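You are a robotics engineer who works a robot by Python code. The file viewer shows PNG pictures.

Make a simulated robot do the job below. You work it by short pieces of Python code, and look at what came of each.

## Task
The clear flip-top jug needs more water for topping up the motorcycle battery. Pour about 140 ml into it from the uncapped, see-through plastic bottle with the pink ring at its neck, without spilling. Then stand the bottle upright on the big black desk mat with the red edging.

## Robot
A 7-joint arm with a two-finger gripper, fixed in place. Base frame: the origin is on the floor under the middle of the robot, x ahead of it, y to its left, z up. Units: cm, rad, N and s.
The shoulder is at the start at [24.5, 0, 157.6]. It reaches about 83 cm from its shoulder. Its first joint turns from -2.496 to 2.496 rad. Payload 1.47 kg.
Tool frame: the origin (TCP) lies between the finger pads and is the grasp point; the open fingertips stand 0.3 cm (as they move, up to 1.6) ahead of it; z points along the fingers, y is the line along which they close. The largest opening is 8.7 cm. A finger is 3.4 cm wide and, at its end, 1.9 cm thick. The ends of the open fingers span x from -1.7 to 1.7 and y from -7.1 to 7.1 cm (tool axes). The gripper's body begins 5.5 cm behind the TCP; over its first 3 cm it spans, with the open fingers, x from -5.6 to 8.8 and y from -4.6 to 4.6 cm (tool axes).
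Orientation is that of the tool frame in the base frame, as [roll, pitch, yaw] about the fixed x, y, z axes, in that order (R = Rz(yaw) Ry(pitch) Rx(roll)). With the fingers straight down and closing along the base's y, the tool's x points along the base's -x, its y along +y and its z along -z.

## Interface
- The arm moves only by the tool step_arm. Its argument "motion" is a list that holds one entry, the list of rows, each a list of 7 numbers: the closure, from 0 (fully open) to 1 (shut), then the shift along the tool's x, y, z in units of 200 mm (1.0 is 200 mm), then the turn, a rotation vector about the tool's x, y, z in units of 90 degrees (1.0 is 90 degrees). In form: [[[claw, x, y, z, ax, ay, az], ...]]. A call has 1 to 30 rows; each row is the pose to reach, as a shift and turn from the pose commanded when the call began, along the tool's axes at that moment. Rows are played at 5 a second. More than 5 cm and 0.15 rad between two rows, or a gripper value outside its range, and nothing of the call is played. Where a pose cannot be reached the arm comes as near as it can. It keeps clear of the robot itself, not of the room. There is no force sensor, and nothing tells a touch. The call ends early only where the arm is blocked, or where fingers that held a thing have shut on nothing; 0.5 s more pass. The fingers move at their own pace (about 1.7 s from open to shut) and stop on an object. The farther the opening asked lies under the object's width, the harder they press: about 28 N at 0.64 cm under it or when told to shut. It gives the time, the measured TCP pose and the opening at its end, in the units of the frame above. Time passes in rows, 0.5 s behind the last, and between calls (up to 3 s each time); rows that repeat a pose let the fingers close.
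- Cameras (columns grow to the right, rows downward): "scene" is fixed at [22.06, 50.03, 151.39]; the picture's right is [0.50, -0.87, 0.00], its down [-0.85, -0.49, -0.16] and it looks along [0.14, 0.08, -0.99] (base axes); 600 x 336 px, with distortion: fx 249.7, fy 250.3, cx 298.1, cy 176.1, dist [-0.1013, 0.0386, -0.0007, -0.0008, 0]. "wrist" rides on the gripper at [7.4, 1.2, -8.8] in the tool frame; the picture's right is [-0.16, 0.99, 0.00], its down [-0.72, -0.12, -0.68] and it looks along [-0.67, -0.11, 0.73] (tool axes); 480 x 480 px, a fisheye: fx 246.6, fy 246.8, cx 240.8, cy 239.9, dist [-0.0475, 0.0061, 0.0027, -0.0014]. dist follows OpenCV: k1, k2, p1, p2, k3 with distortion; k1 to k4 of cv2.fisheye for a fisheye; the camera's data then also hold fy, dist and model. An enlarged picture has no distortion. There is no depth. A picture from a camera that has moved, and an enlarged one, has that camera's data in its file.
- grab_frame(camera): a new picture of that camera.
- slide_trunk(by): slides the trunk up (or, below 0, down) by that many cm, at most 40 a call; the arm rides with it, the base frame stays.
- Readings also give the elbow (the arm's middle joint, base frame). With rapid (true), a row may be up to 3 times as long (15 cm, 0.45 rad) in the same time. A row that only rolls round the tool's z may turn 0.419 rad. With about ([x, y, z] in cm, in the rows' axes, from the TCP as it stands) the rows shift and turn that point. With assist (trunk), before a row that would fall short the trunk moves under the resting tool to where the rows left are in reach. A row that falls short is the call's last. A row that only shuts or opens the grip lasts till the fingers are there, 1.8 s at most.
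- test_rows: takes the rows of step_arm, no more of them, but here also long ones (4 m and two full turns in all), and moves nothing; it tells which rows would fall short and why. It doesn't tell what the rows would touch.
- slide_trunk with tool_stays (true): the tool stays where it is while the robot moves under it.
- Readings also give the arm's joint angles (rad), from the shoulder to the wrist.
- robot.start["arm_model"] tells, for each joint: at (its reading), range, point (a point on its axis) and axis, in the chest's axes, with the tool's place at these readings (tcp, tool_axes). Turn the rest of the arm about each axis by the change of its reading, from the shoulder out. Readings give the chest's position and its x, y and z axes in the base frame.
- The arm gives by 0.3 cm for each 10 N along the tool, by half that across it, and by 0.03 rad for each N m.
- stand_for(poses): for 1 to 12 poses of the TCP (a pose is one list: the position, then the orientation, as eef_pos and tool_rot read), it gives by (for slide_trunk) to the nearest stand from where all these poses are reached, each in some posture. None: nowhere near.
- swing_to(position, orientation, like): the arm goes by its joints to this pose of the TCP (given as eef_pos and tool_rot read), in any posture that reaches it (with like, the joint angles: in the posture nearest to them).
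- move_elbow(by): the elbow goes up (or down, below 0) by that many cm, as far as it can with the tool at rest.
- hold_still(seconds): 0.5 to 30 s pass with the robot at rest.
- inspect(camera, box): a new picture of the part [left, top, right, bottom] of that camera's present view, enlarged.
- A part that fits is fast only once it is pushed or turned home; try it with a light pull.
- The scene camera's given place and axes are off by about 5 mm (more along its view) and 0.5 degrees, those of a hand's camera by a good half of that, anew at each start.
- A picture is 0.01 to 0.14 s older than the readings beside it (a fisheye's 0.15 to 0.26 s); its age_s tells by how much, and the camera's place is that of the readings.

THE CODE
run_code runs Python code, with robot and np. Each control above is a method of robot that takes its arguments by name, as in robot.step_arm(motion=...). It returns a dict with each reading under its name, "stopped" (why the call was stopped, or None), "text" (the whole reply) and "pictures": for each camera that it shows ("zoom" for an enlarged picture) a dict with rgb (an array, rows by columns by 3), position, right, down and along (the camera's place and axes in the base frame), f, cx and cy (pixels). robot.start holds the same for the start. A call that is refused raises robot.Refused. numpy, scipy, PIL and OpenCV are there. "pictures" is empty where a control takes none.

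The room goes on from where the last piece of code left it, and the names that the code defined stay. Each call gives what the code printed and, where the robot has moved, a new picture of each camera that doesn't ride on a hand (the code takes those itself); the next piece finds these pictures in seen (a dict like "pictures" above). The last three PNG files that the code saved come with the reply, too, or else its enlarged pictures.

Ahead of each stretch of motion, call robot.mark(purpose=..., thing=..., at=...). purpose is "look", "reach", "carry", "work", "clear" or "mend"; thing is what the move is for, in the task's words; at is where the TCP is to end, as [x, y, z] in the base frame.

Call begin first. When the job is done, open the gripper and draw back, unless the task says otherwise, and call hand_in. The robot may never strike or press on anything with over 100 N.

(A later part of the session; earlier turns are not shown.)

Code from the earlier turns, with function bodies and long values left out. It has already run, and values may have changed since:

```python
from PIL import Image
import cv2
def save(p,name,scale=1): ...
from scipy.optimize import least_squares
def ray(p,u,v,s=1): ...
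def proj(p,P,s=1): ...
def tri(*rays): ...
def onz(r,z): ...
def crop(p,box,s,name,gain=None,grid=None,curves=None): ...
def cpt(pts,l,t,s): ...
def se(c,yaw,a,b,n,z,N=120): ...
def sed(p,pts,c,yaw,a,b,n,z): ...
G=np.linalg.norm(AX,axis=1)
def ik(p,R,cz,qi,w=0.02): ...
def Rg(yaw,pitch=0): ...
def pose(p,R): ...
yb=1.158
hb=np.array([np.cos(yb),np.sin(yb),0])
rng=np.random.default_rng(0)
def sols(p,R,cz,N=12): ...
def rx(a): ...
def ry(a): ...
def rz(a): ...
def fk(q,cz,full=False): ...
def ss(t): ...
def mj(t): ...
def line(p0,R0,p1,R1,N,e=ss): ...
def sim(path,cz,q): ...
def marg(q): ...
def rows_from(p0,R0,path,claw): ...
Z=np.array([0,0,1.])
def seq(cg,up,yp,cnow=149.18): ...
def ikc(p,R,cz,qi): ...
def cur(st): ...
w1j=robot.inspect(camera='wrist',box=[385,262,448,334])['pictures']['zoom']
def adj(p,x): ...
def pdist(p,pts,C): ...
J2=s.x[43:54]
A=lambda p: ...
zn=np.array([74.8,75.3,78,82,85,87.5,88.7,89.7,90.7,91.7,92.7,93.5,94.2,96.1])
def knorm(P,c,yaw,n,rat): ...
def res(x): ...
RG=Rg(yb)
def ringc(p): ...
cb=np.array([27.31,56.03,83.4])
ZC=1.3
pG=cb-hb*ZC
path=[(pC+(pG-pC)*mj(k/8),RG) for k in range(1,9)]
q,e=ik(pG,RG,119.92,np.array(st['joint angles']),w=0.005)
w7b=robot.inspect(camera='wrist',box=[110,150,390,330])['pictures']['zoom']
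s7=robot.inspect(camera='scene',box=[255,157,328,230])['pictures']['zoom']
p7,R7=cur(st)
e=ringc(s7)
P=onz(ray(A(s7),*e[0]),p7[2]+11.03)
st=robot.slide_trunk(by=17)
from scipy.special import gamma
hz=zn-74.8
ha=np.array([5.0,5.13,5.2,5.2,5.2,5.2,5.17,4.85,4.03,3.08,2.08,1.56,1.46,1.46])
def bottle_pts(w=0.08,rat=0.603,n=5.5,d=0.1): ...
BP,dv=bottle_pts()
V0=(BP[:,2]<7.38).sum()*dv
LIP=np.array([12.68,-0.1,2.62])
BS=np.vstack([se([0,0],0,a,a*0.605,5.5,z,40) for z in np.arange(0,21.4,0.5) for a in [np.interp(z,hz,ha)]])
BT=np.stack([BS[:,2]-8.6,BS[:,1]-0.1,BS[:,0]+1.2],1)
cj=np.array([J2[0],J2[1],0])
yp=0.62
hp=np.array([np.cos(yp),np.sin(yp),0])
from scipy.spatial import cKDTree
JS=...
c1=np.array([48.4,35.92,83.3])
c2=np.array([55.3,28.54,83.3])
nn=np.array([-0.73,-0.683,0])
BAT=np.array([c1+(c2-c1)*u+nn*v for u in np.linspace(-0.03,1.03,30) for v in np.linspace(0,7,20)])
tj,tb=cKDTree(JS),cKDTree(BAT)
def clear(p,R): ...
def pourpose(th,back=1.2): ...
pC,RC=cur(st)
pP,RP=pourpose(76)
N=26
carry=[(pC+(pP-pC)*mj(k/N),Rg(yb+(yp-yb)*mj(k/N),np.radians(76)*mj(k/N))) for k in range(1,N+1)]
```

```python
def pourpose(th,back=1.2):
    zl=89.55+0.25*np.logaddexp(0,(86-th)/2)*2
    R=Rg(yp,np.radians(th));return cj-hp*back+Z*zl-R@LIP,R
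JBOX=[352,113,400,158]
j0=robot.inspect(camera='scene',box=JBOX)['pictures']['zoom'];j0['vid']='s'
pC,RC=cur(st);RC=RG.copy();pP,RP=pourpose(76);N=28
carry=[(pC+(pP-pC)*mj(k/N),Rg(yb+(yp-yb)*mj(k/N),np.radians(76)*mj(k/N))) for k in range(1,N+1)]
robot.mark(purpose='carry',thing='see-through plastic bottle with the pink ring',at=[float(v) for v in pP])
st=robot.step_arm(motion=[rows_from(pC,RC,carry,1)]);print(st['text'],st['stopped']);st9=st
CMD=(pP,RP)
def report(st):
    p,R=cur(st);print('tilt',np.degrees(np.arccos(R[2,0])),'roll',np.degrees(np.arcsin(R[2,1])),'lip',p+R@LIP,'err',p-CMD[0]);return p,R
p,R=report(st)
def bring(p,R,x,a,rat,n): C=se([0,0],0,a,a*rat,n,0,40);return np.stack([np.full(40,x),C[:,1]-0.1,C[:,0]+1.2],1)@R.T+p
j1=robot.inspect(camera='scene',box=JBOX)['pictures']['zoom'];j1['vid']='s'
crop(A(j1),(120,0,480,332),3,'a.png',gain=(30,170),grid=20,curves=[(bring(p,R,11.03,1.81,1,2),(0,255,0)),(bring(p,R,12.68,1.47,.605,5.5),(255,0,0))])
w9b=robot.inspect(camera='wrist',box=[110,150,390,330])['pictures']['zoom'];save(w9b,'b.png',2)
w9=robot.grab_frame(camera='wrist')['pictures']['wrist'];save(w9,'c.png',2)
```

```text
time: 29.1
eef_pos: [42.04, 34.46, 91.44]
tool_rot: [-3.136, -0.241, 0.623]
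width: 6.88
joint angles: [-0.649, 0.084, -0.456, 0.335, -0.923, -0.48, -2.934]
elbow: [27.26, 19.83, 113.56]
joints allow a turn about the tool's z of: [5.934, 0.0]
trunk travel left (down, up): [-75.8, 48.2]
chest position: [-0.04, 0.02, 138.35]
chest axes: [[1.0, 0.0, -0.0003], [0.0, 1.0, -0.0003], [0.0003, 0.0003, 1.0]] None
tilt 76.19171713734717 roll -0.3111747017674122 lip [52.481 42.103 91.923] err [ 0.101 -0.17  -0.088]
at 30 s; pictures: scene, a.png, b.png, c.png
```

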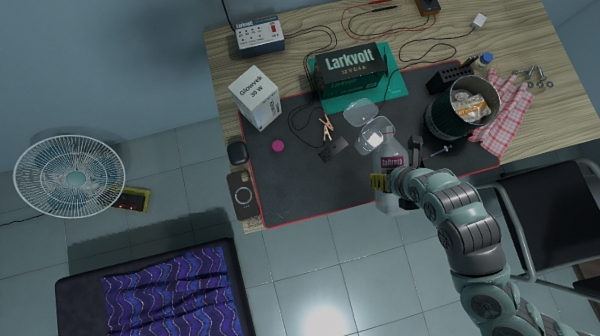

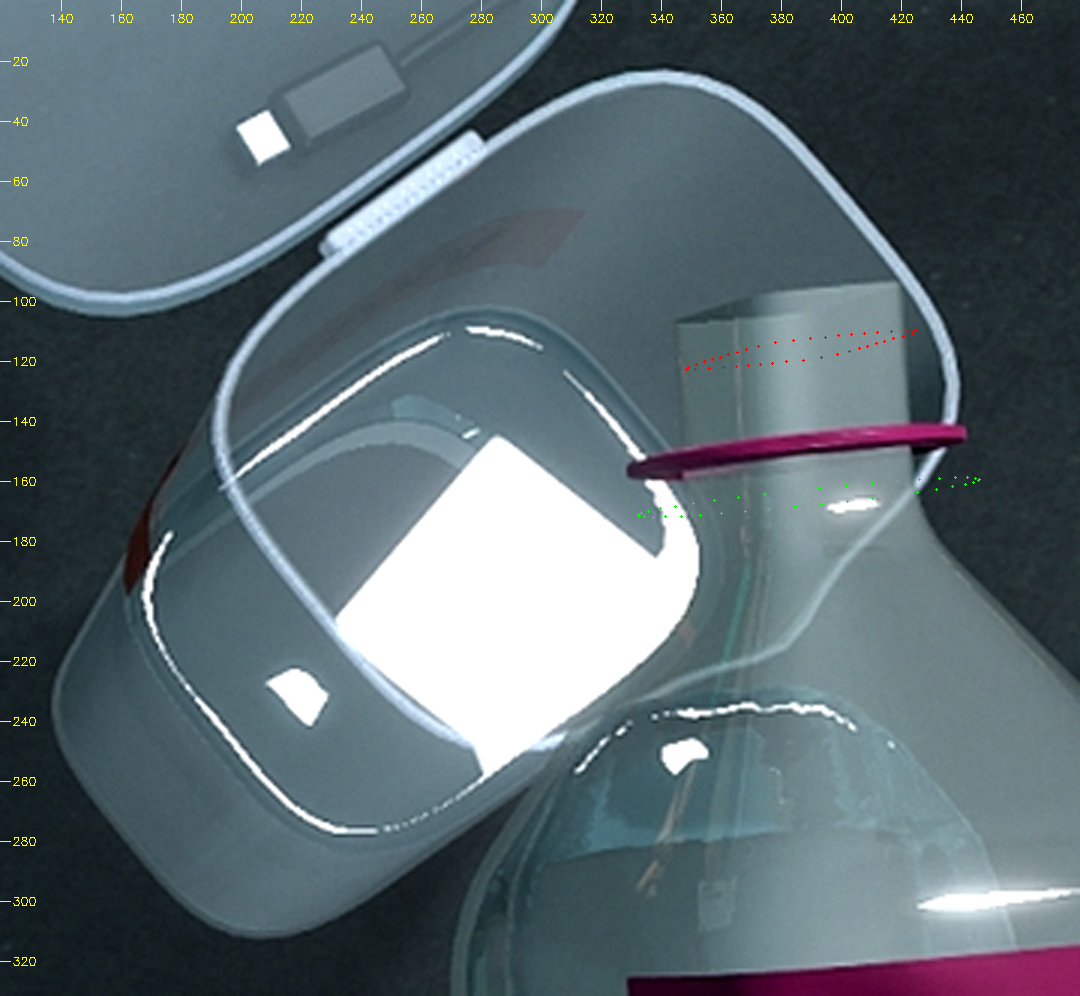

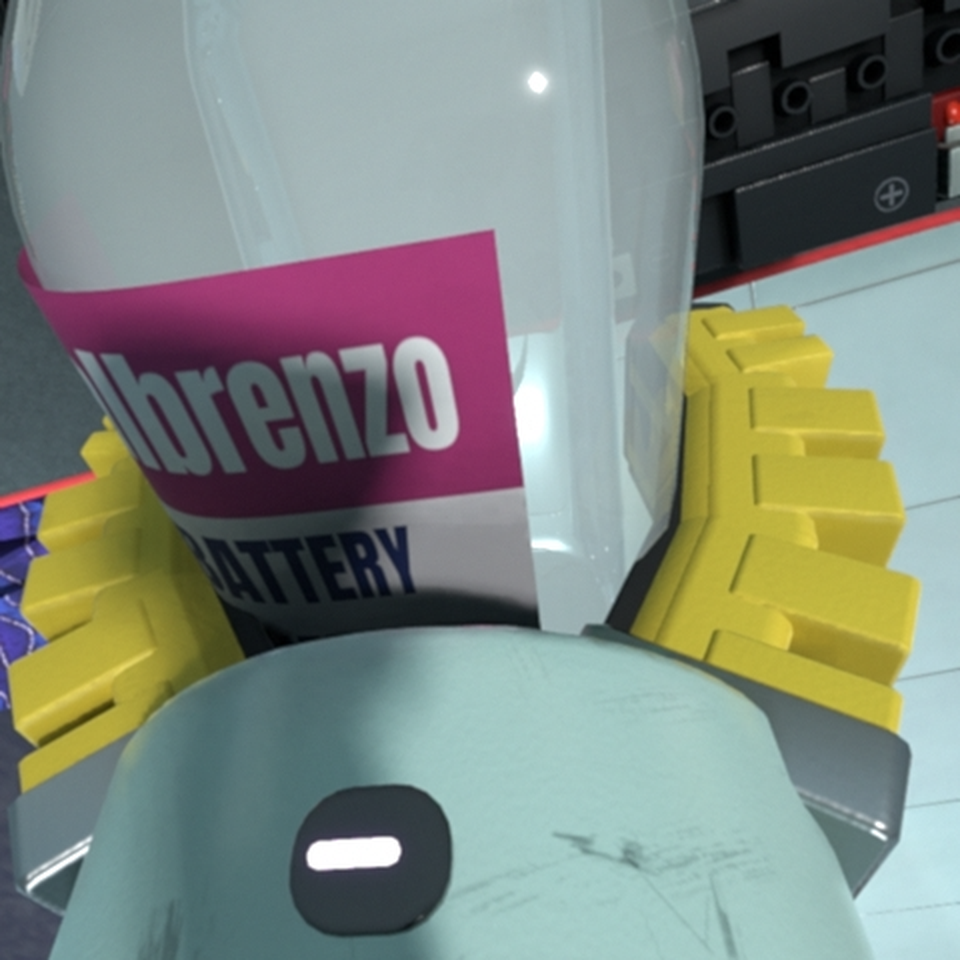

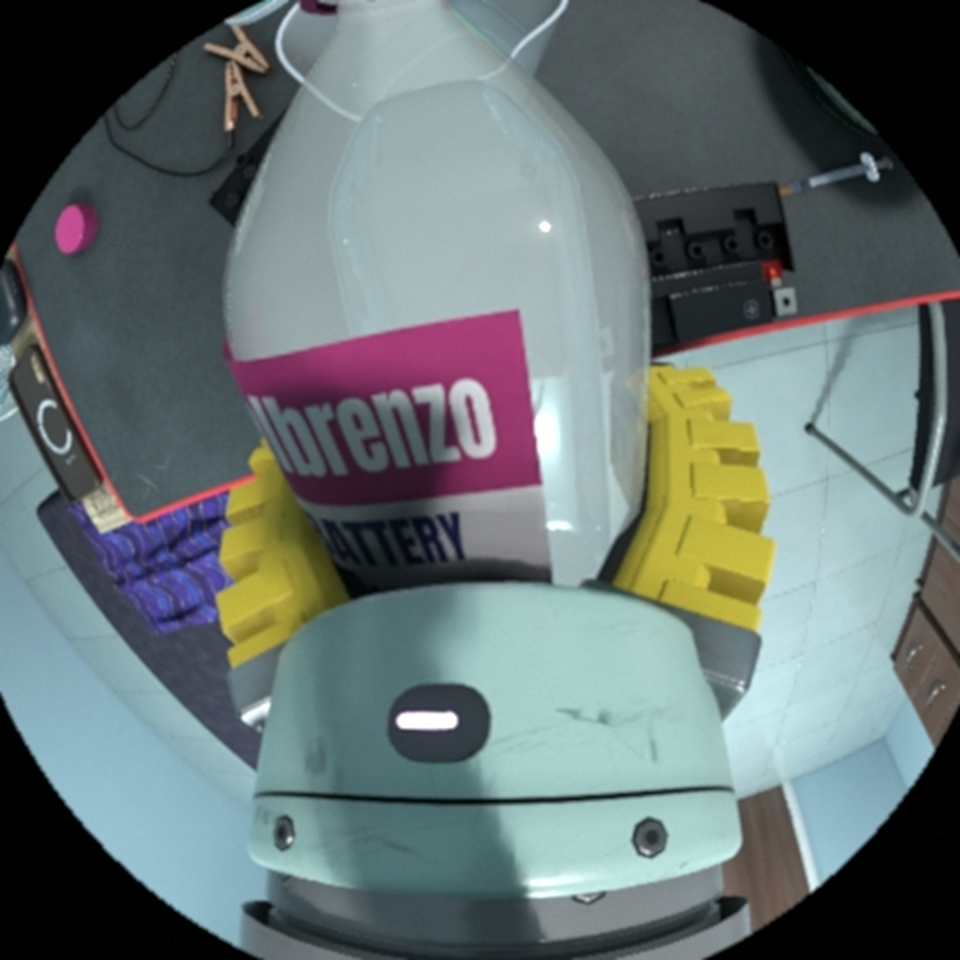

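```python
ZW0=J2[8]
def aj(z): return J2[7]+0.059*(z-ZW0)
KA=4*gamma(1+1/J2[3])**2/gamma(1+2/J2[3])*J2[4]
def vol(z): return KA*(aj(z)**3-aj(ZW0)**3)/3/0.059
def zfor(v): zz=np.linspace(ZW0,87,500);return np.interp(v,vol(zz),zz)
print([round(zfor(v),2) for v in (100,120,140,160)])
def wl(z,off=0,N=120): return se(J2[:2],J2[2],aj(z)+off,aj(z)*J2[4]+off,J2[3],z,N)
from scipy.ndimage import map_coordinates,gaussian_filter
def strip(p,z):
    g=np.clip(np.array(p['rgb']).astype(float).mean(2),0,150);g=g-gaussian_filter(g,4)
    pa=A(p)
    return np.array([map_coordinates(g,proj(pa,wl(z,o,240))[:,::-1].T,order=1) for o in np.arange(-0.45,0.12,0.03)])[:,20:150]
S0=strip(j1,ZW0)
def level(p):
    zs=np.arange(79.8,85.5,0.04);sc=[]
    for z in zs:
        S=strip(p,z);sc.append((S*S0).sum()/np.linalg.norm(S)/np.linalg.norm(S0))
    i=int(np.argmax(sc));return round(zs[i],2),round(vol(zs[i])),round(sc[i],2)
print(level(j0),level(j1))
w9t=robot.inspect(camera='wrist',box=[130,0,295,75])['pictures']['zoom']
p,R=cur(st)
crop(A(w9t),(0,0,480,480),2,'a.png',curves=[(se(J2[:2],J2[2],J2[5],J2[5]*J2[4],J2[3],J2[6]),(255,0,0)),(bring(p,R,11.03,1.81,1,2),(0,255,0))])
for u,v in [(277,40),(300,85),(355,118),(515,55),(565,8)]:
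    P=onz(ray(A(w9),u,v,2),J2[6]);print(P,knorm(P,J2[:2],J2[2],J2[3],J2[4])-J2[5])
print(robot.test_rows(motion=[rows_from(*CMD,[pourpose(t,1.55) for t in (78,80,83,86,90,93,96)],1)])['text'])
```

```text
[np.float64(82.65), np.float64(83.09), np.float64(83.53), np.float64(83.96)]
(np.float64(80.32), -1, np.float64(0.99)) (np.float64(80.32), -1, np.float64(0.99))
[50.62  46.619 87.143] -0.001061709133168165
[49.137 44.826 87.143] 0.3243184242662389
[48.526 42.439 87.143] 0.25309371519879864
[52.4   39.043 87.143] 0.7795779426399188
[54.89  38.582 87.143] 0.3645346672427774
every row is in reach
at 30 s; pictures: scene, a.png
```

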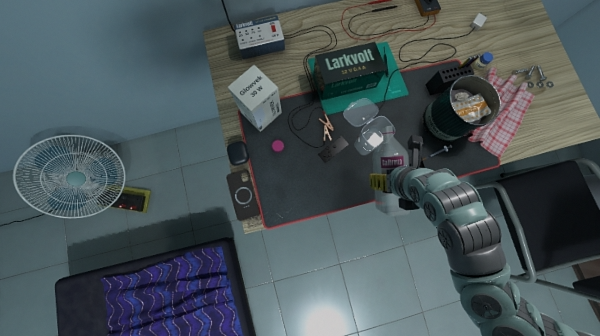

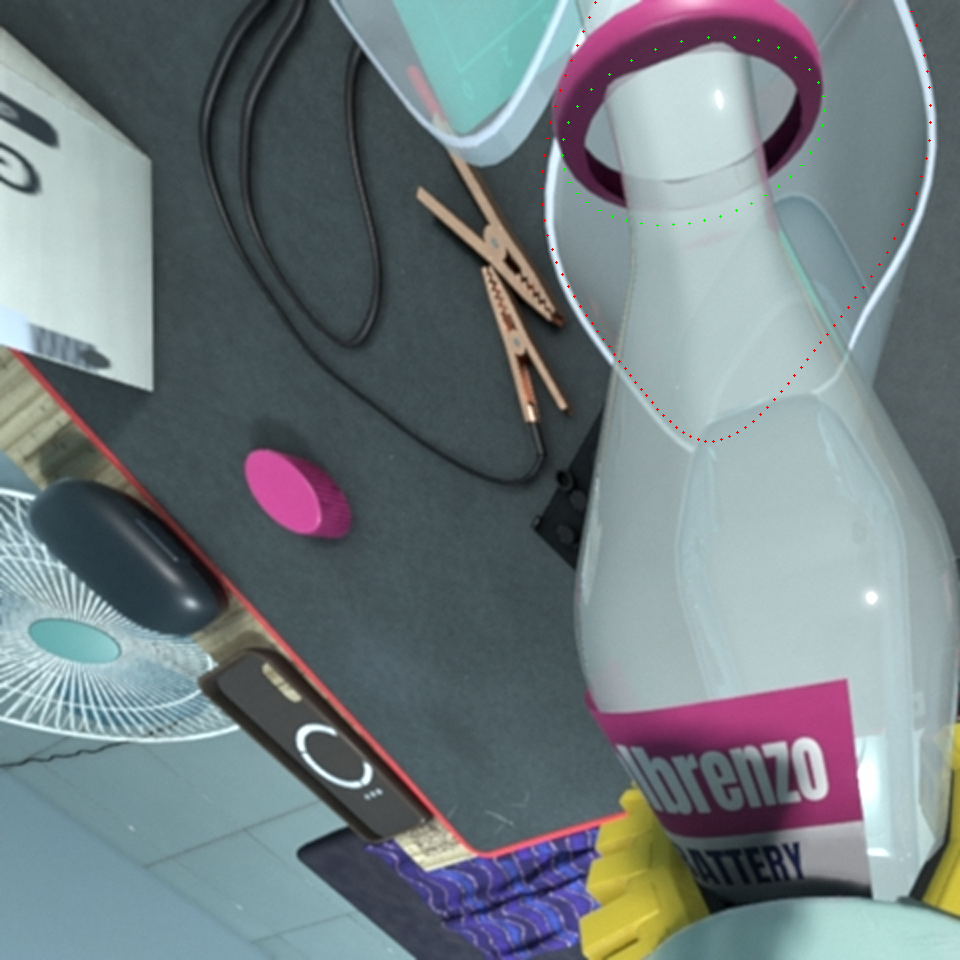

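```python
BACK=1.55
def tilt(t0,t1,N,b0=BACK,b1=BACK,e=ss):
    global st,CMD,TH
    path=[pourpose(t0+(t1-t0)*e(k/N),b0+(b1-b0)*ss(2*k/N)) for k in range(1,N+1)]
    st=robot.step_arm(motion=[rows_from(*CMD,path,1)]);CMD=path[-1];TH=t1
    print(st['time'],st['stopped'],st['width'],st['joint angles']);report(st)
def jug():
    p=robot.inspect(camera='scene',box=JBOX)['pictures']['zoom'];p['vid']='s';return p
robot.mark(purpose='work',thing='pour water from the bottle into the clear flip-top jug',at=[float(v) for v in pourpose(92.5,BACK)[0]])
tilt(76,91,20,b0=1.2)
fr=[]
for i in range(5):
    p=jug();fr.append(p);L=level(p);print(L)
    if L[1]>=130 and L[2]>0.4: tilt(TH,78,8);break
ims=[crop(A(p),(120,0,480,332),3,None,gain=(30,170),grid=20,curves=[(wl(level(p)[0],0,60),(0,255,0))]) for p in (fr[0],fr[-1])]
Image.fromarray(ims[0]).save('a.png');Image.fromarray(ims[1]).save('b.png')
```

```text
34.5 None 6.88 [-0.485, 0.169, -0.454, 0.246, -0.759, -0.565, -2.831]
tilt 90.91673247220932 roll -0.03395220306231948 lip [52.231 42.076 89.478] err [ 0.148 -0.014 -0.13 ]
(np.float64(80.48), 6, np.float64(0.12))
(np.float64(79.88), -19, np.float64(0.22))
(np.float64(80.0), -14, np.float64(0.24))
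(np.float64(80.0), -14, np.float64(0.21))
(np.float64(80.0), -14, np.float64(0.24))
at 41 s; pictures: scene, a.png, b.png
```

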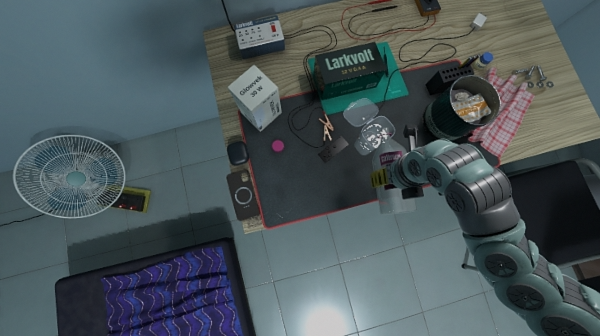

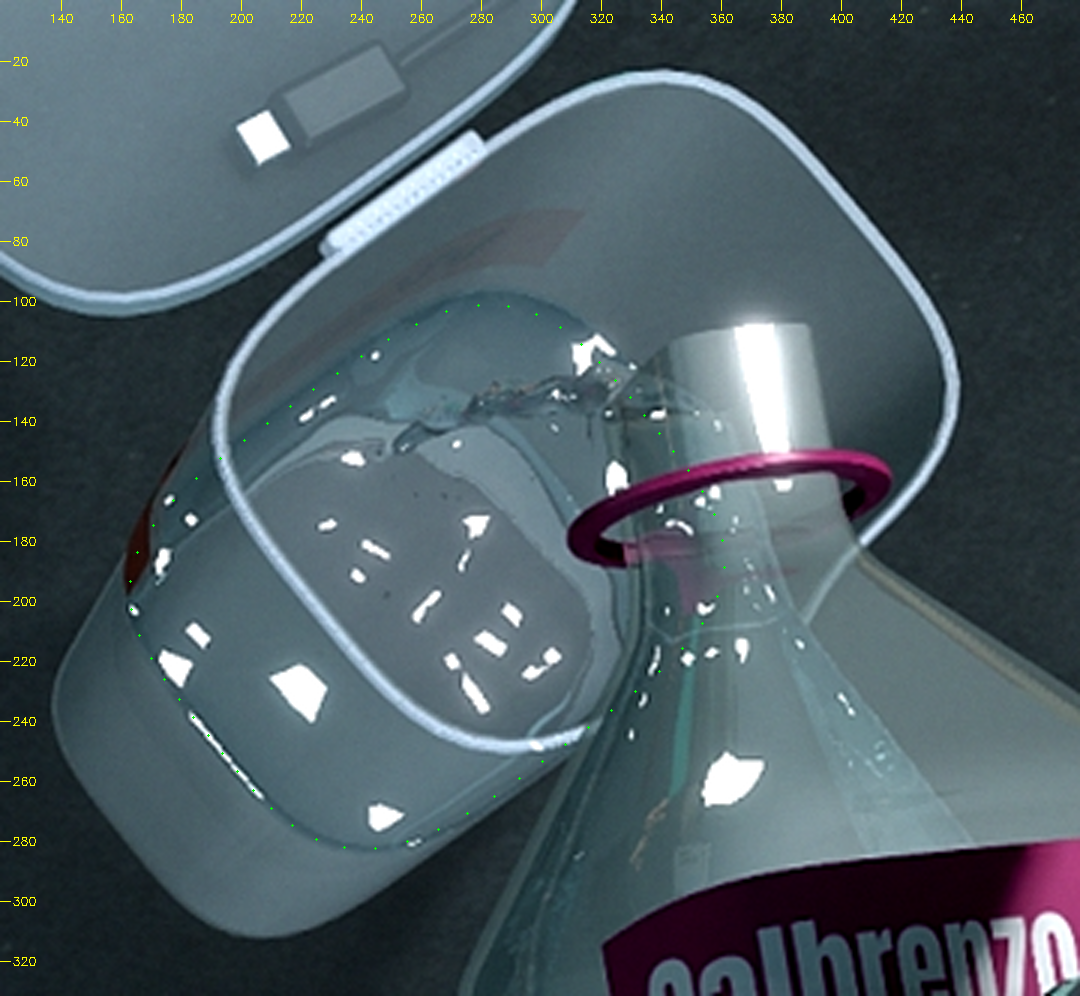

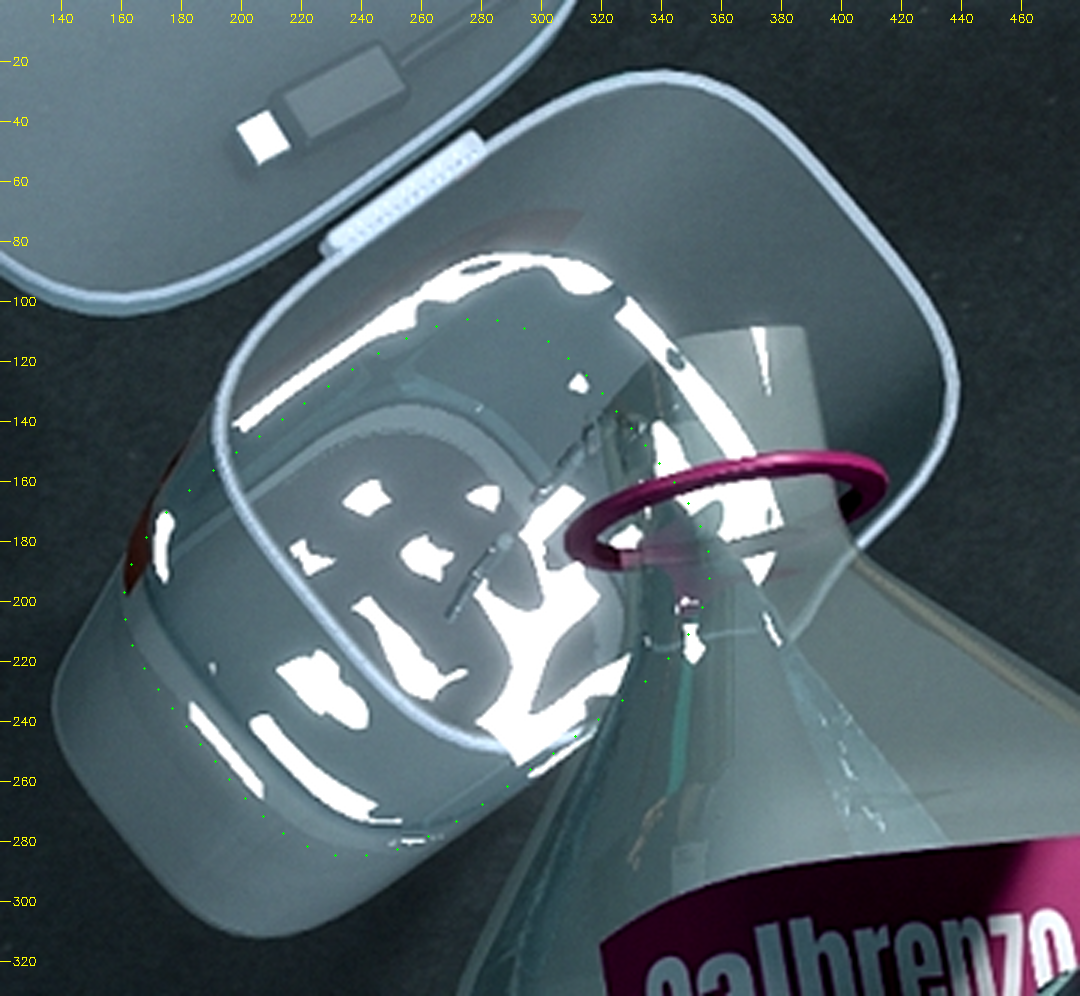

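```python
p=jug();fr.append(p)
def marks(p,vs,name):
    a=crop(A(p),(140,40,400,300),4,None,gain=(50,150),grid=20)
    for v in vs:
        uv=(proj(A(p),wl(zfor(v),0,240))-[140,40]+0.5)*4-0.5
        for seg in (slice(18,24),slice(36,40),slice(104,109),slice(138,143)):
            cv2.polylines(a,[np.round(uv[seg]).astype(np.int32)],False,(255,0,0) if v==140 else (0,255,0),1,cv2.LINE_AA)
        for k in (17,143): cv2.putText(a,str(v),tuple(int(x) for x in uv[k]+[0,8]),0,0.35,(255,255,0),1)
    Image.fromarray(a).save(name)
marks(p,range(0,161,20),'a.png')
```

```text
at 45 s; pictures: a.png
```

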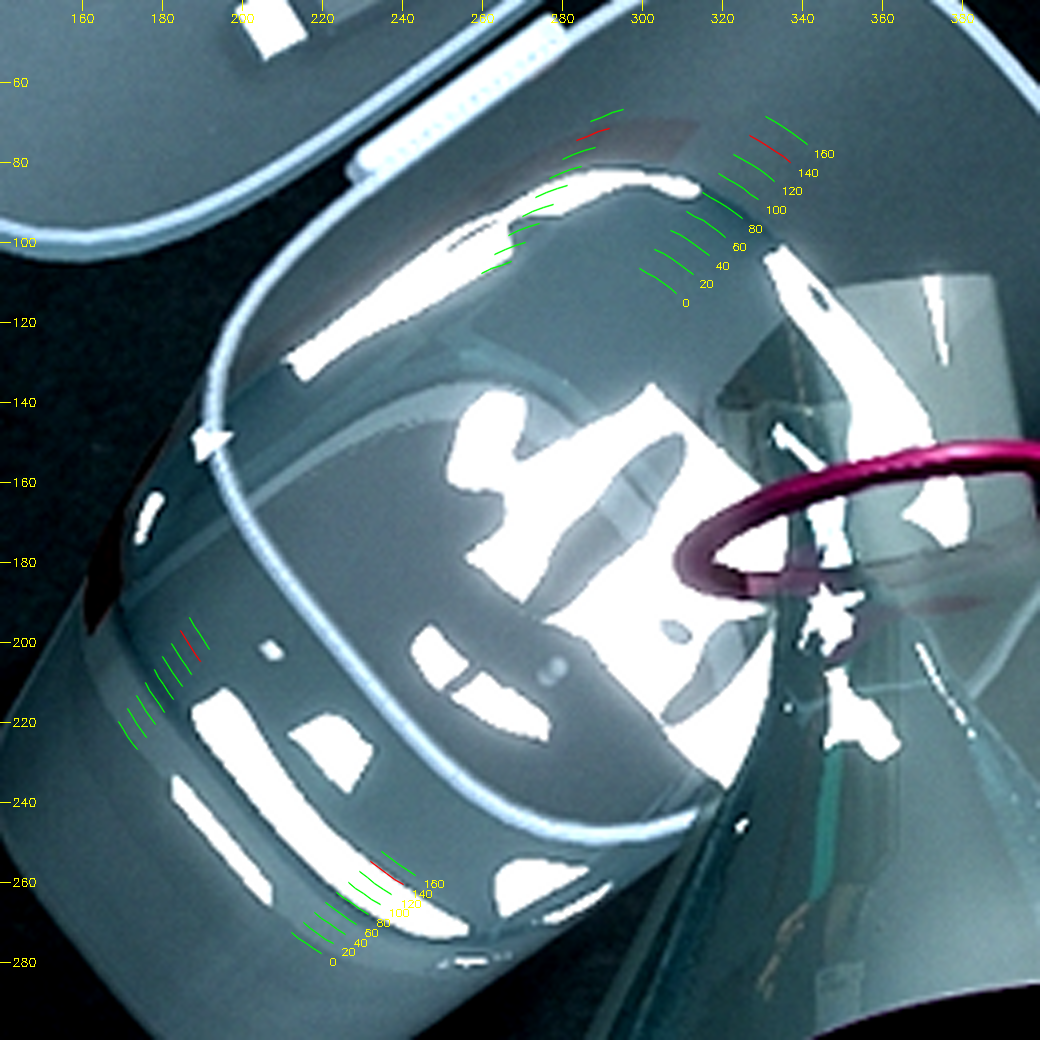

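```python
p=jug();fr.append(p);pA=p
crop(A(p),(140,40,400,300),4,'a.png',gain=(60,130),grid=20)
crop(A(j1),(140,40,400,300),4,'b.png',gain=(60,130),grid=20,curves=[(wl(ZW0,0,60),(0,255,0))])
cu=[(se(J2[:2],J2[2],aj(z)+0.12,aj(z)*J2[4]+0.12,J2[3],z,90),(255,0,0)) for z in (76,78,80.33,82,83.5,85)]
crop(A(w1j),(20,70,390,350),3,'c.png',gain=(60,200),curves=cu)
```

```text
at 48 s; pictures: a.png, b.png, c.png
```

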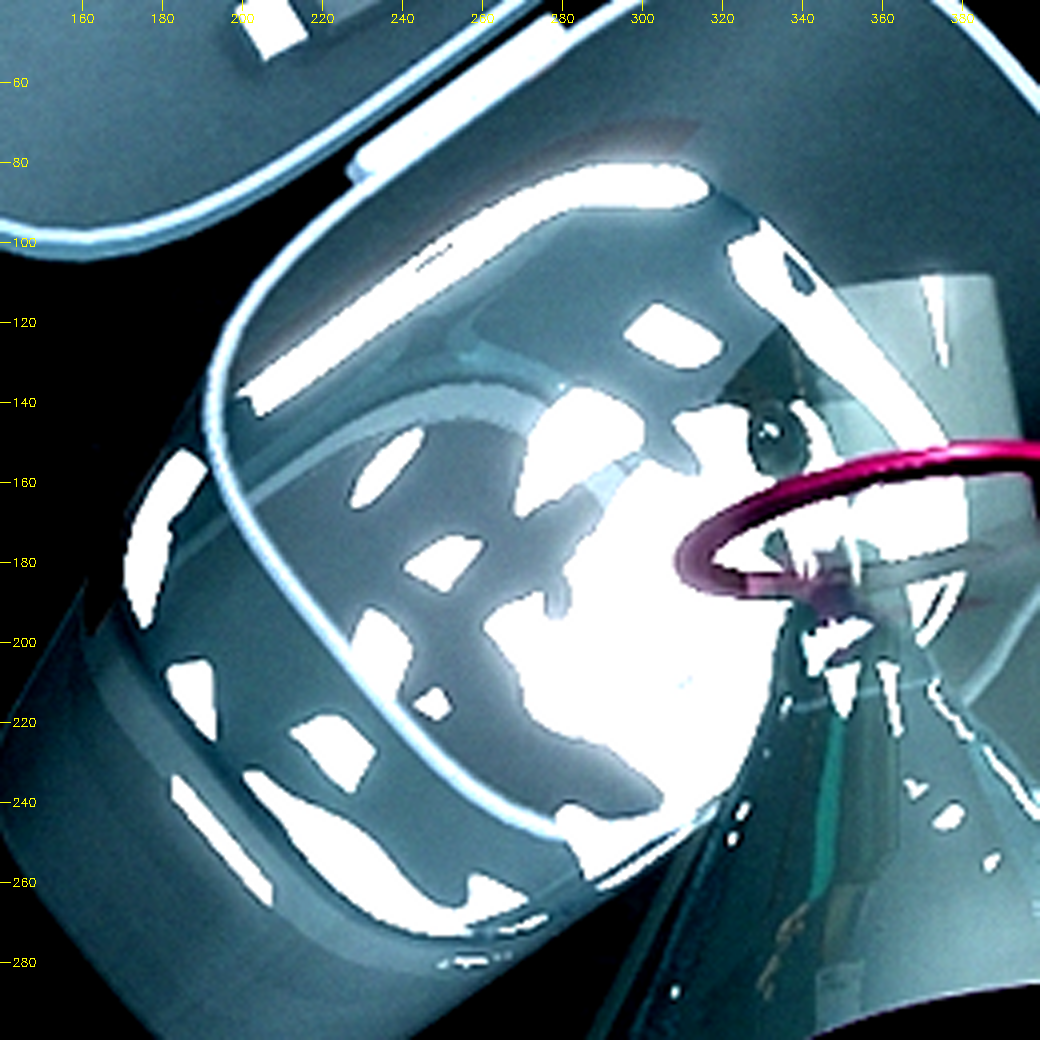

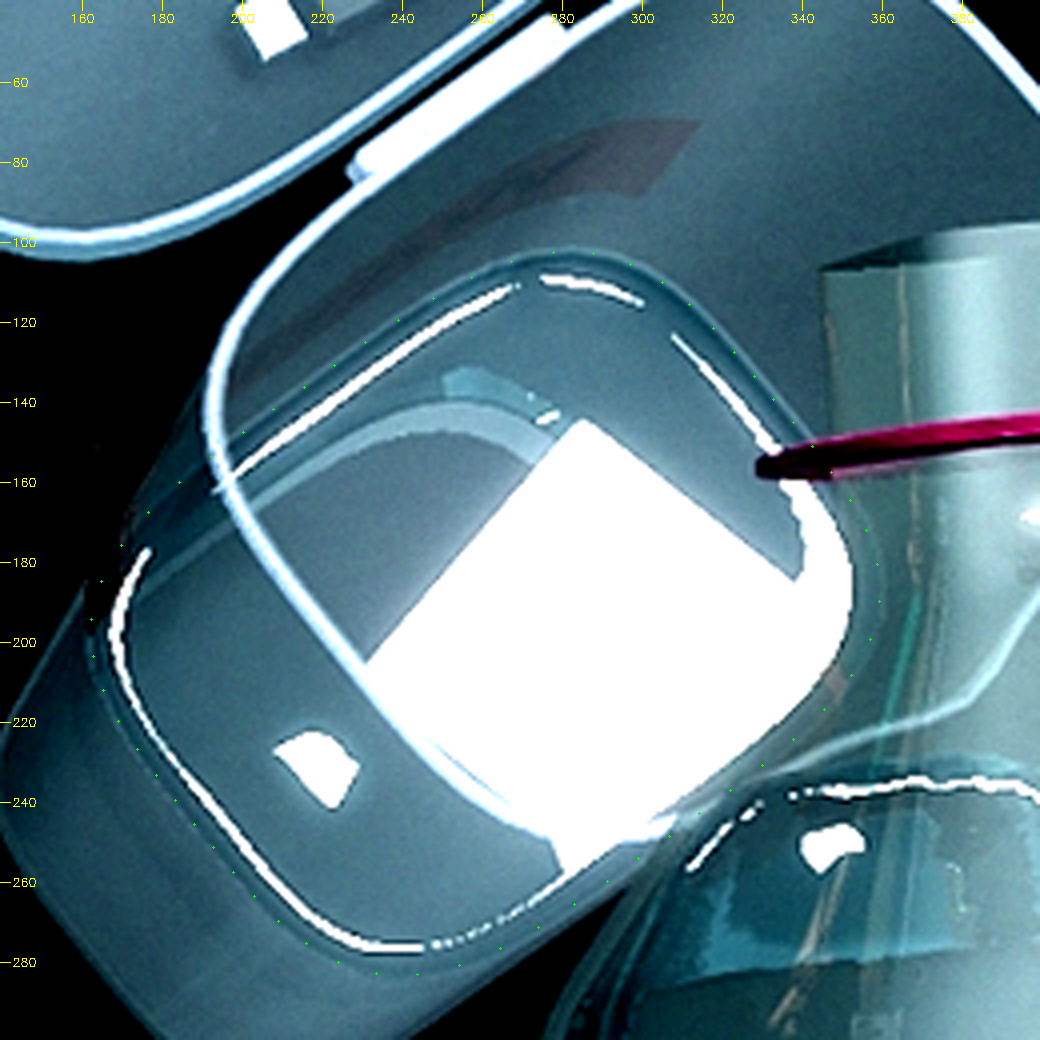

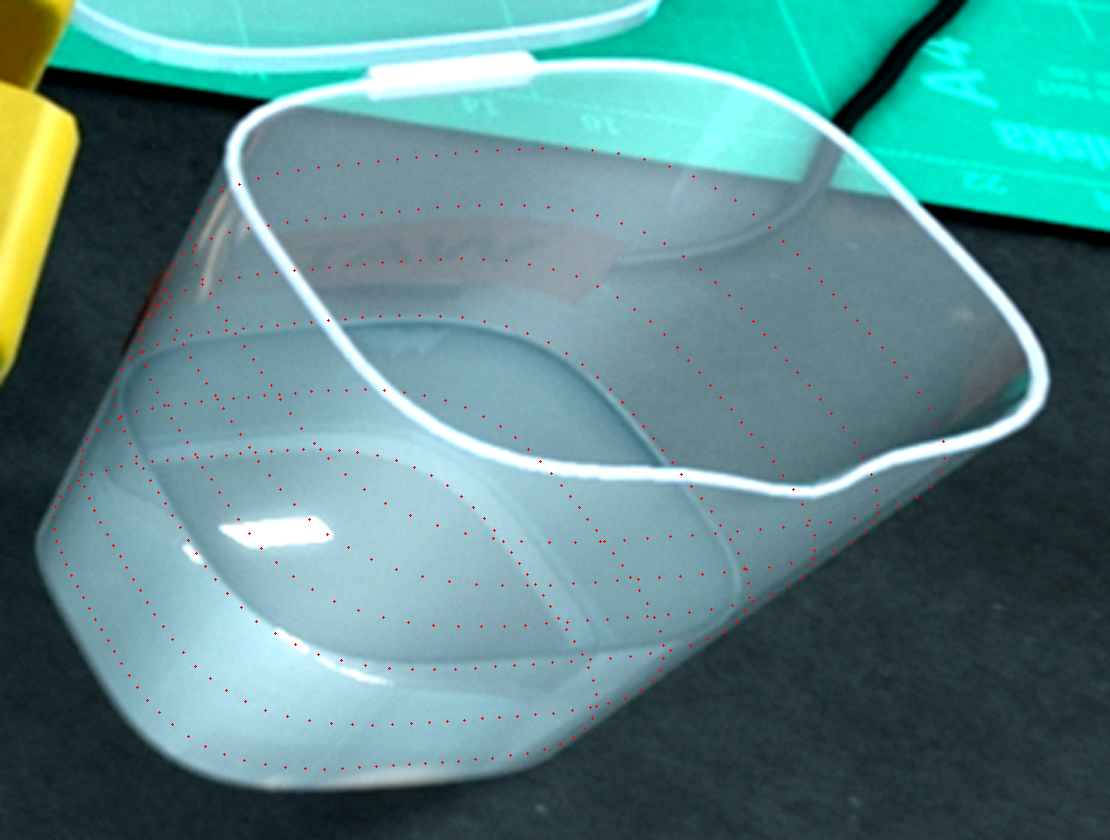

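```python
def fitw(p,pts):
    pts=cpt(pts,140,40,4);pa=A(p)
    s=least_squares(lambda x:sed(pa,pts,J2[:2],J2[2],aj(x[0])+x[1],aj(x[0])*J2[4]+x[1],J2[3],x[0]),[82,0]);return s.x,vol(s.x[0]),np.std(s.fun)
f0=fitw(j1,[(570,248),(630,262),(700,315),(770,395),(470,275),(370,338),(270,410),(90,640),(125,730),(200,825),(280,917),(340,960),(400,973)])
f1=fitw(pA,[(620,163),(680,168),(740,205),(800,262),(870,345),(930,420),(500,205),(400,275),(300,350),(122,620),(160,700),(230,795),(300,872),(370,925),(440,942)])
print(f0,f1)
if 68<f1[1]-f0[1]<88:
    tilt(91,93,4)
    st=robot.hold_still(seconds=3)
    p=jug();fr.append(p);marks(p,range(60,181,20),'a.png')
```

```text
(array([80.379, -0.004]), np.float64(1.8494625402809333), np.float64(0.018743527482881227)) (array([82.208,  0.091]), np.float64(80.44321550821824), np.float64(0.03416582755173347))
50.0 None 6.88 [-0.454, 0.19, -0.454, 0.227, -0.709, -0.576, -2.794]
tilt 93.2658594322457 roll -0.033901401921080765 lip [52.338 42.092 89.482] err [ 0.241  0.054 -0.025]
at 54 s; pictures: scene, a.png
```

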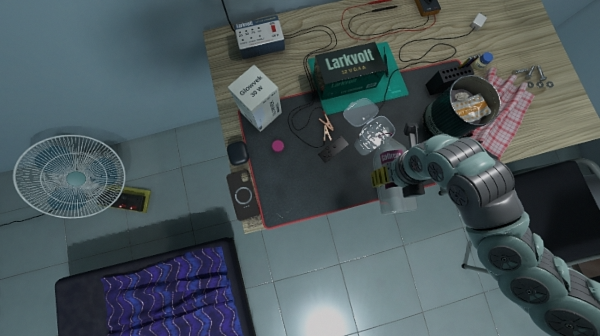

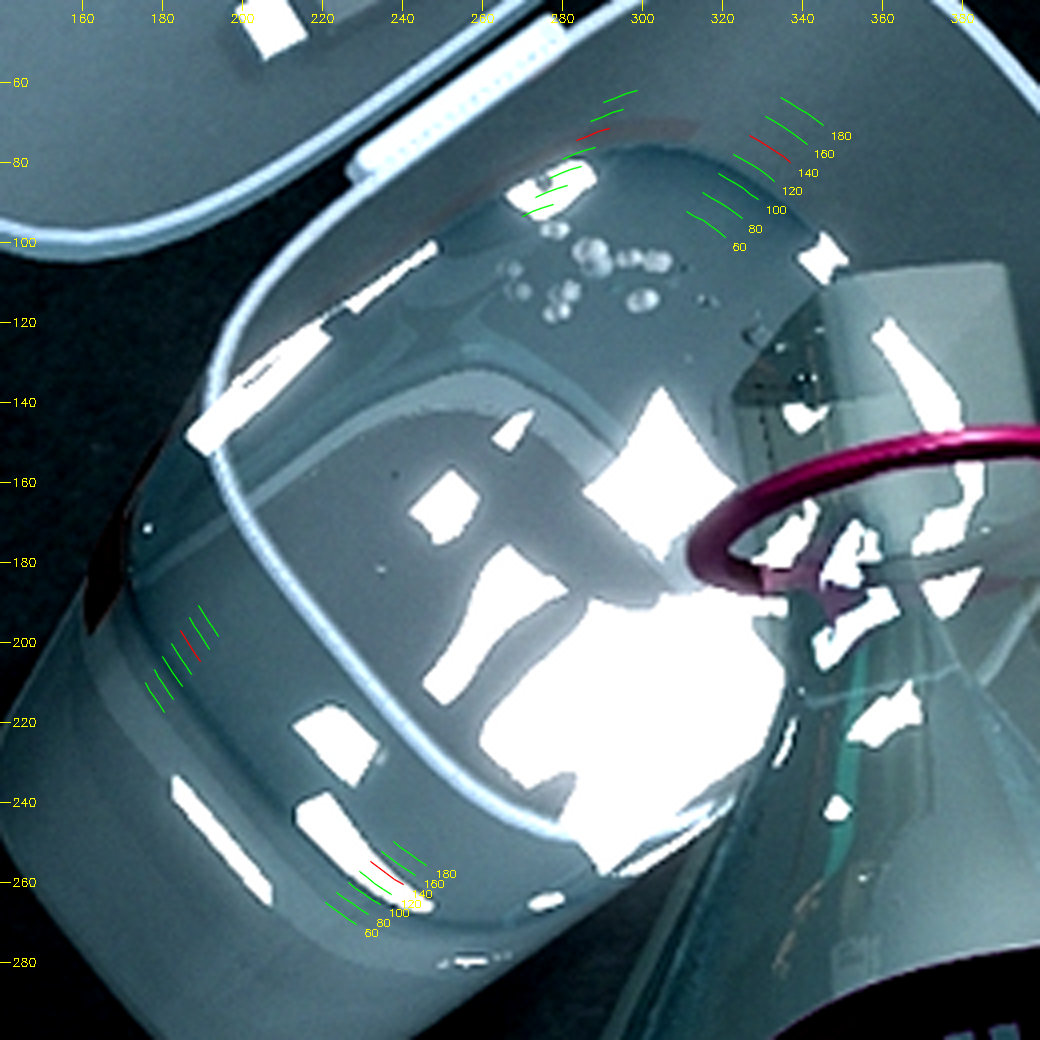

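```python
p=jug();fr.append(p);marks(p,range(60,181,20),'a.png')
print(fitw(fr[-2],[(650,145),(710,155),(770,190),(805,225),(600,152),(480,210),(130,580),(150,645),(210,735),(280,822),(360,898),(430,927),(490,932)]))
```

```text
(array([82.73 ,  0.072]), np.float64(103.70124921143619), np.float64(0.02424415209247452))
at 57 s; pictures: a.png
```

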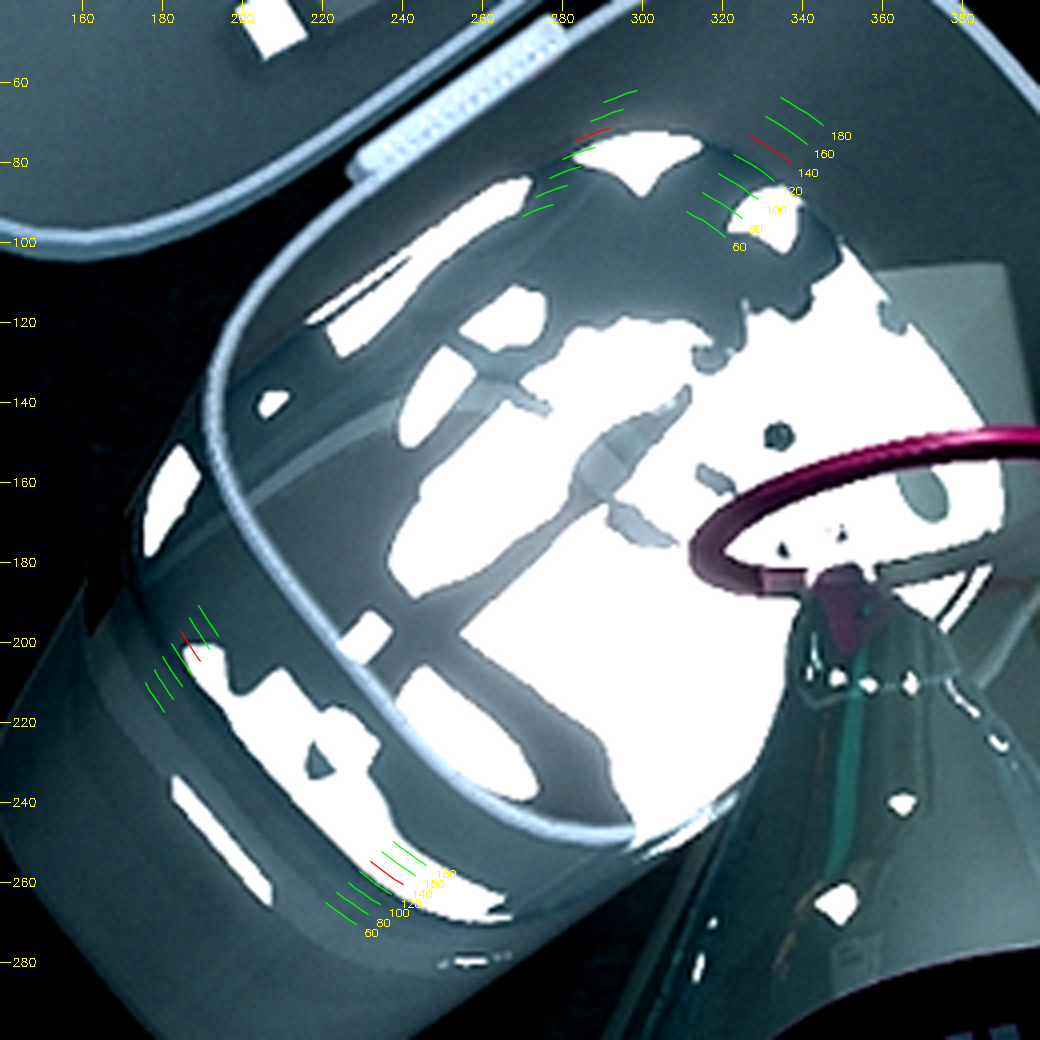

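```python
print(fitw(fr[-1],[(650,131),(705,138),(770,172),(845,245),(910,330),(970,415),(1002,490),(570,155),(480,195),(370,268),(134,570),(165,645),(230,740),(300,820),(370,888),(430,915),(490,924)]))
p=jug();fr.append(p);marks(p,range(60,181,20),'b.png')
tilt(93,93.7,3)
st=robot.hold_still(seconds=2.5)
p=jug();fr.append(p);marks(p,range(60,181,20),'a.png')
```

```text
(array([83.056,  0.059]), np.float64(118.38446869221352), np.float64(0.029785874803306196))
62.0 None 6.88 [-0.447, 0.197, -0.454, 0.22, -0.693, -0.579, -2.784]
tilt 93.83881722737651 roll -0.14821481616774834 lip [52.165 42.026 89.387] err [ 0.057 -0.01  -0.143]
at 65 s; pictures: scene, b.png, a.png
```

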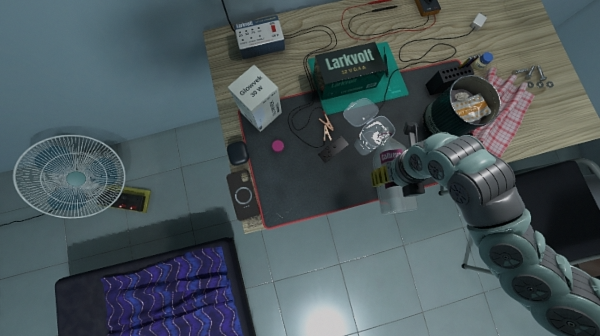

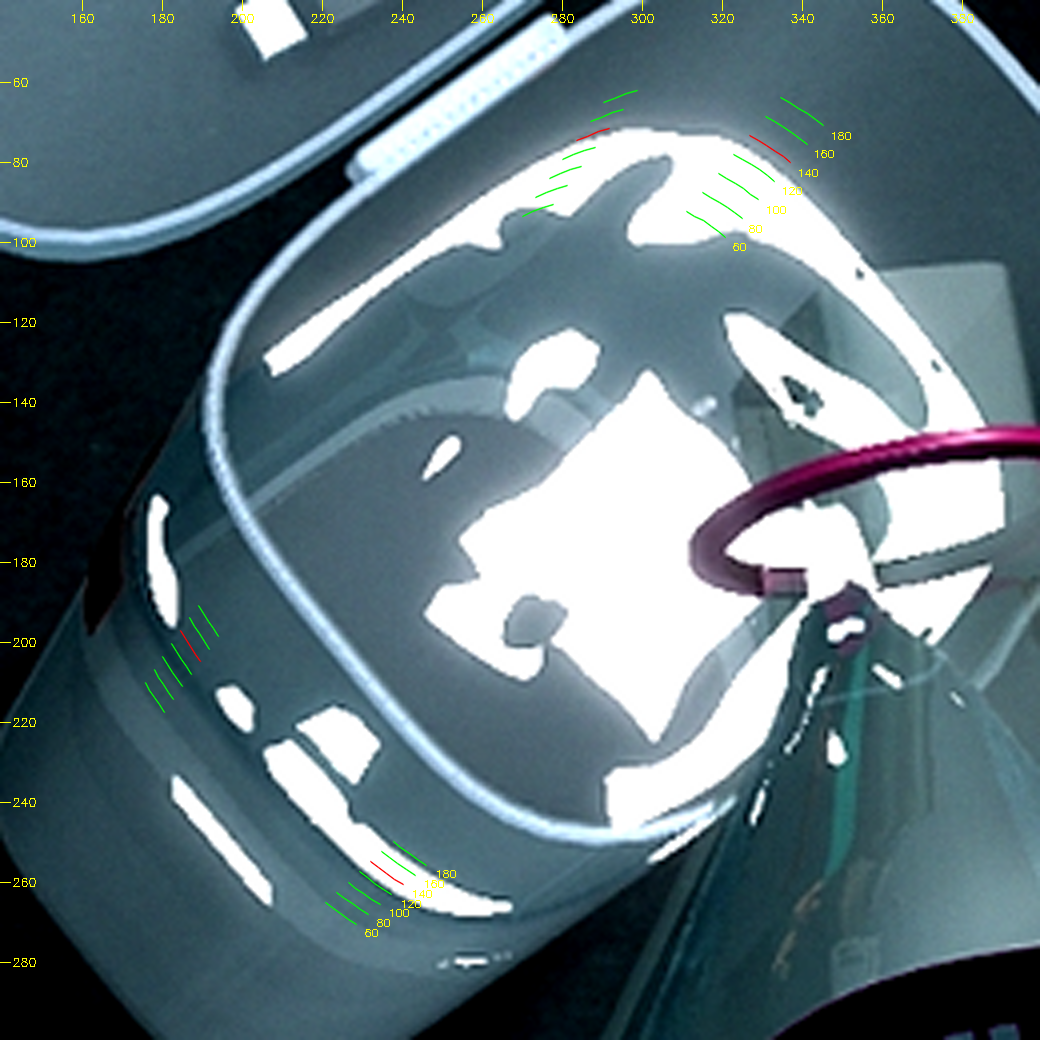

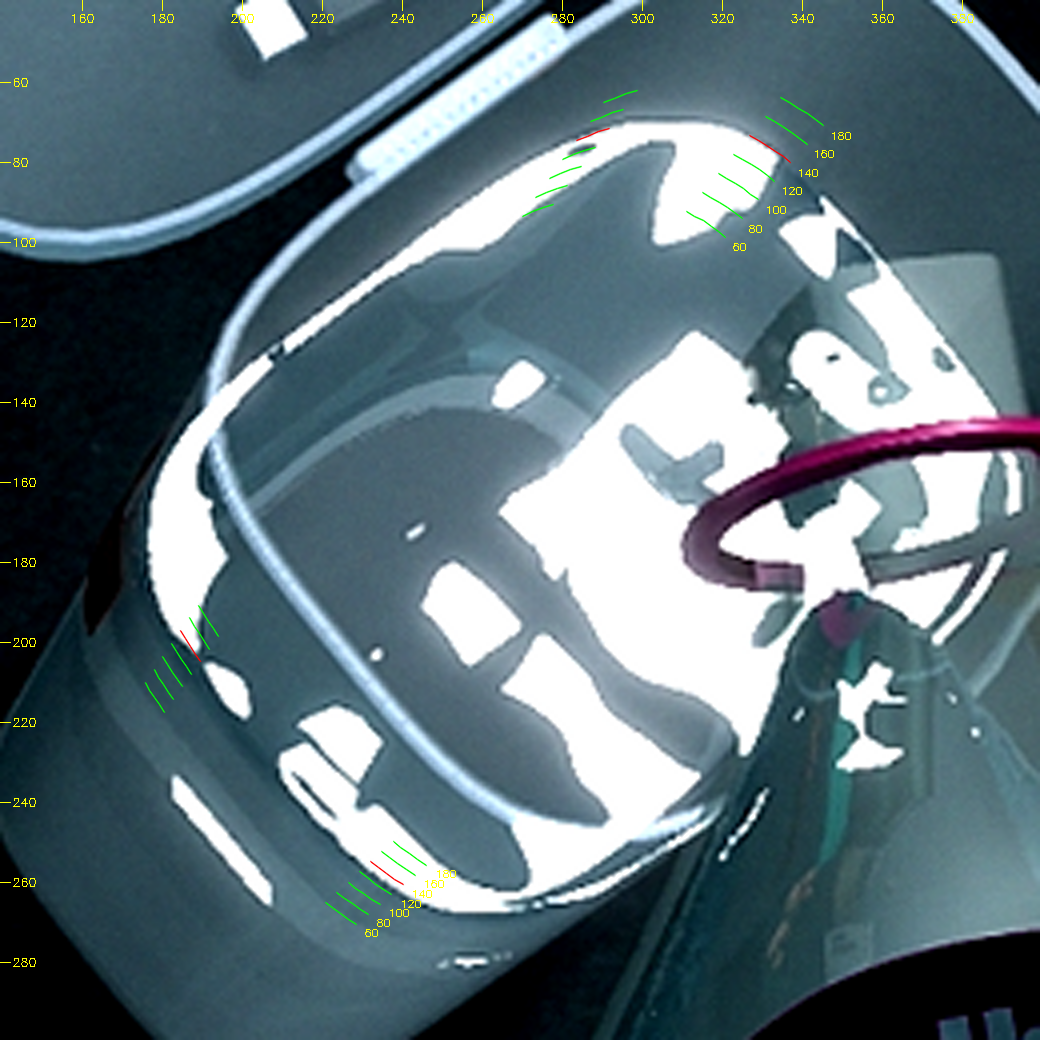

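```python
robot.mark(purpose='work',thing='pour water from the bottle into the clear flip-top jug',at=[float(v) for v in pourpose(78,BACK)[0]])
tilt(93.7,78,9)
p=jug();fr.append(p);marks(p,range(60,181,20),'a.png')
```

```text
67.7 None 6.88 [-0.606, 0.087, -0.478, 0.321, -0.96, -0.489, -2.929]
tilt 78.42625253835737 roll 0.0332661202953943 lip [52.037 42.136 91.597] err [-0.036  0.039  0.134]
at 68 s; pictures: scene, a.png
```

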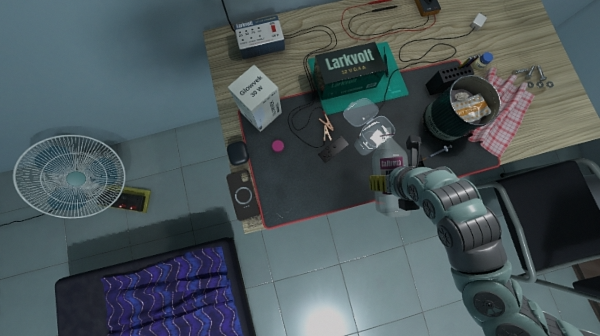

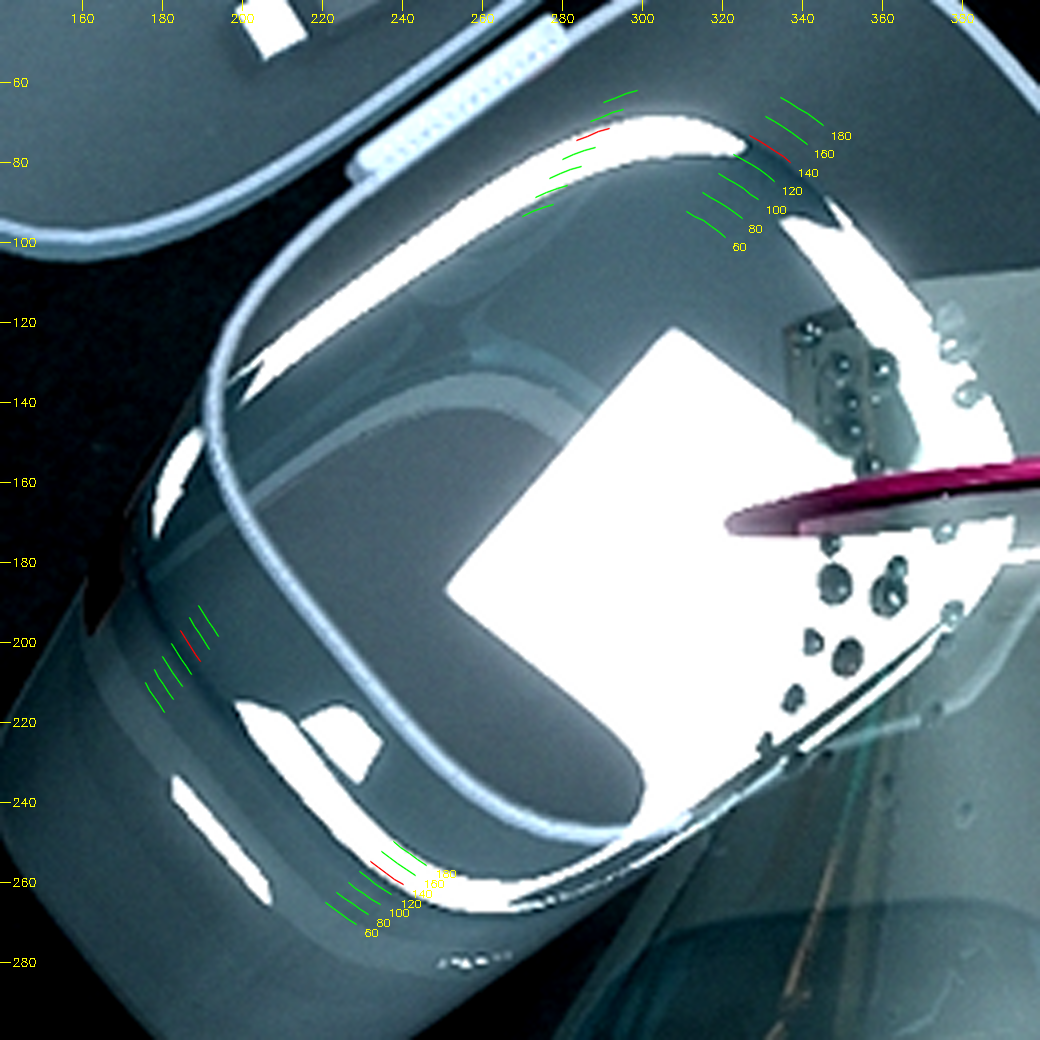

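```python
p=jug();fr.append(p);marks(p,range(60,181,20),'a.png');print(level(p))
crop(A(p),(140,40,400,300),4,'b.png',gain=(60,130),grid=20)
w10b=robot.inspect(camera='wrist',box=[110,150,390,330])['pictures']['zoom'];save(w10b,'c.png',2)
```

```text
(np.float64(79.96), -16, np.float64(0.24))
at 68 s; pictures: a.png, b.png, c.png
```

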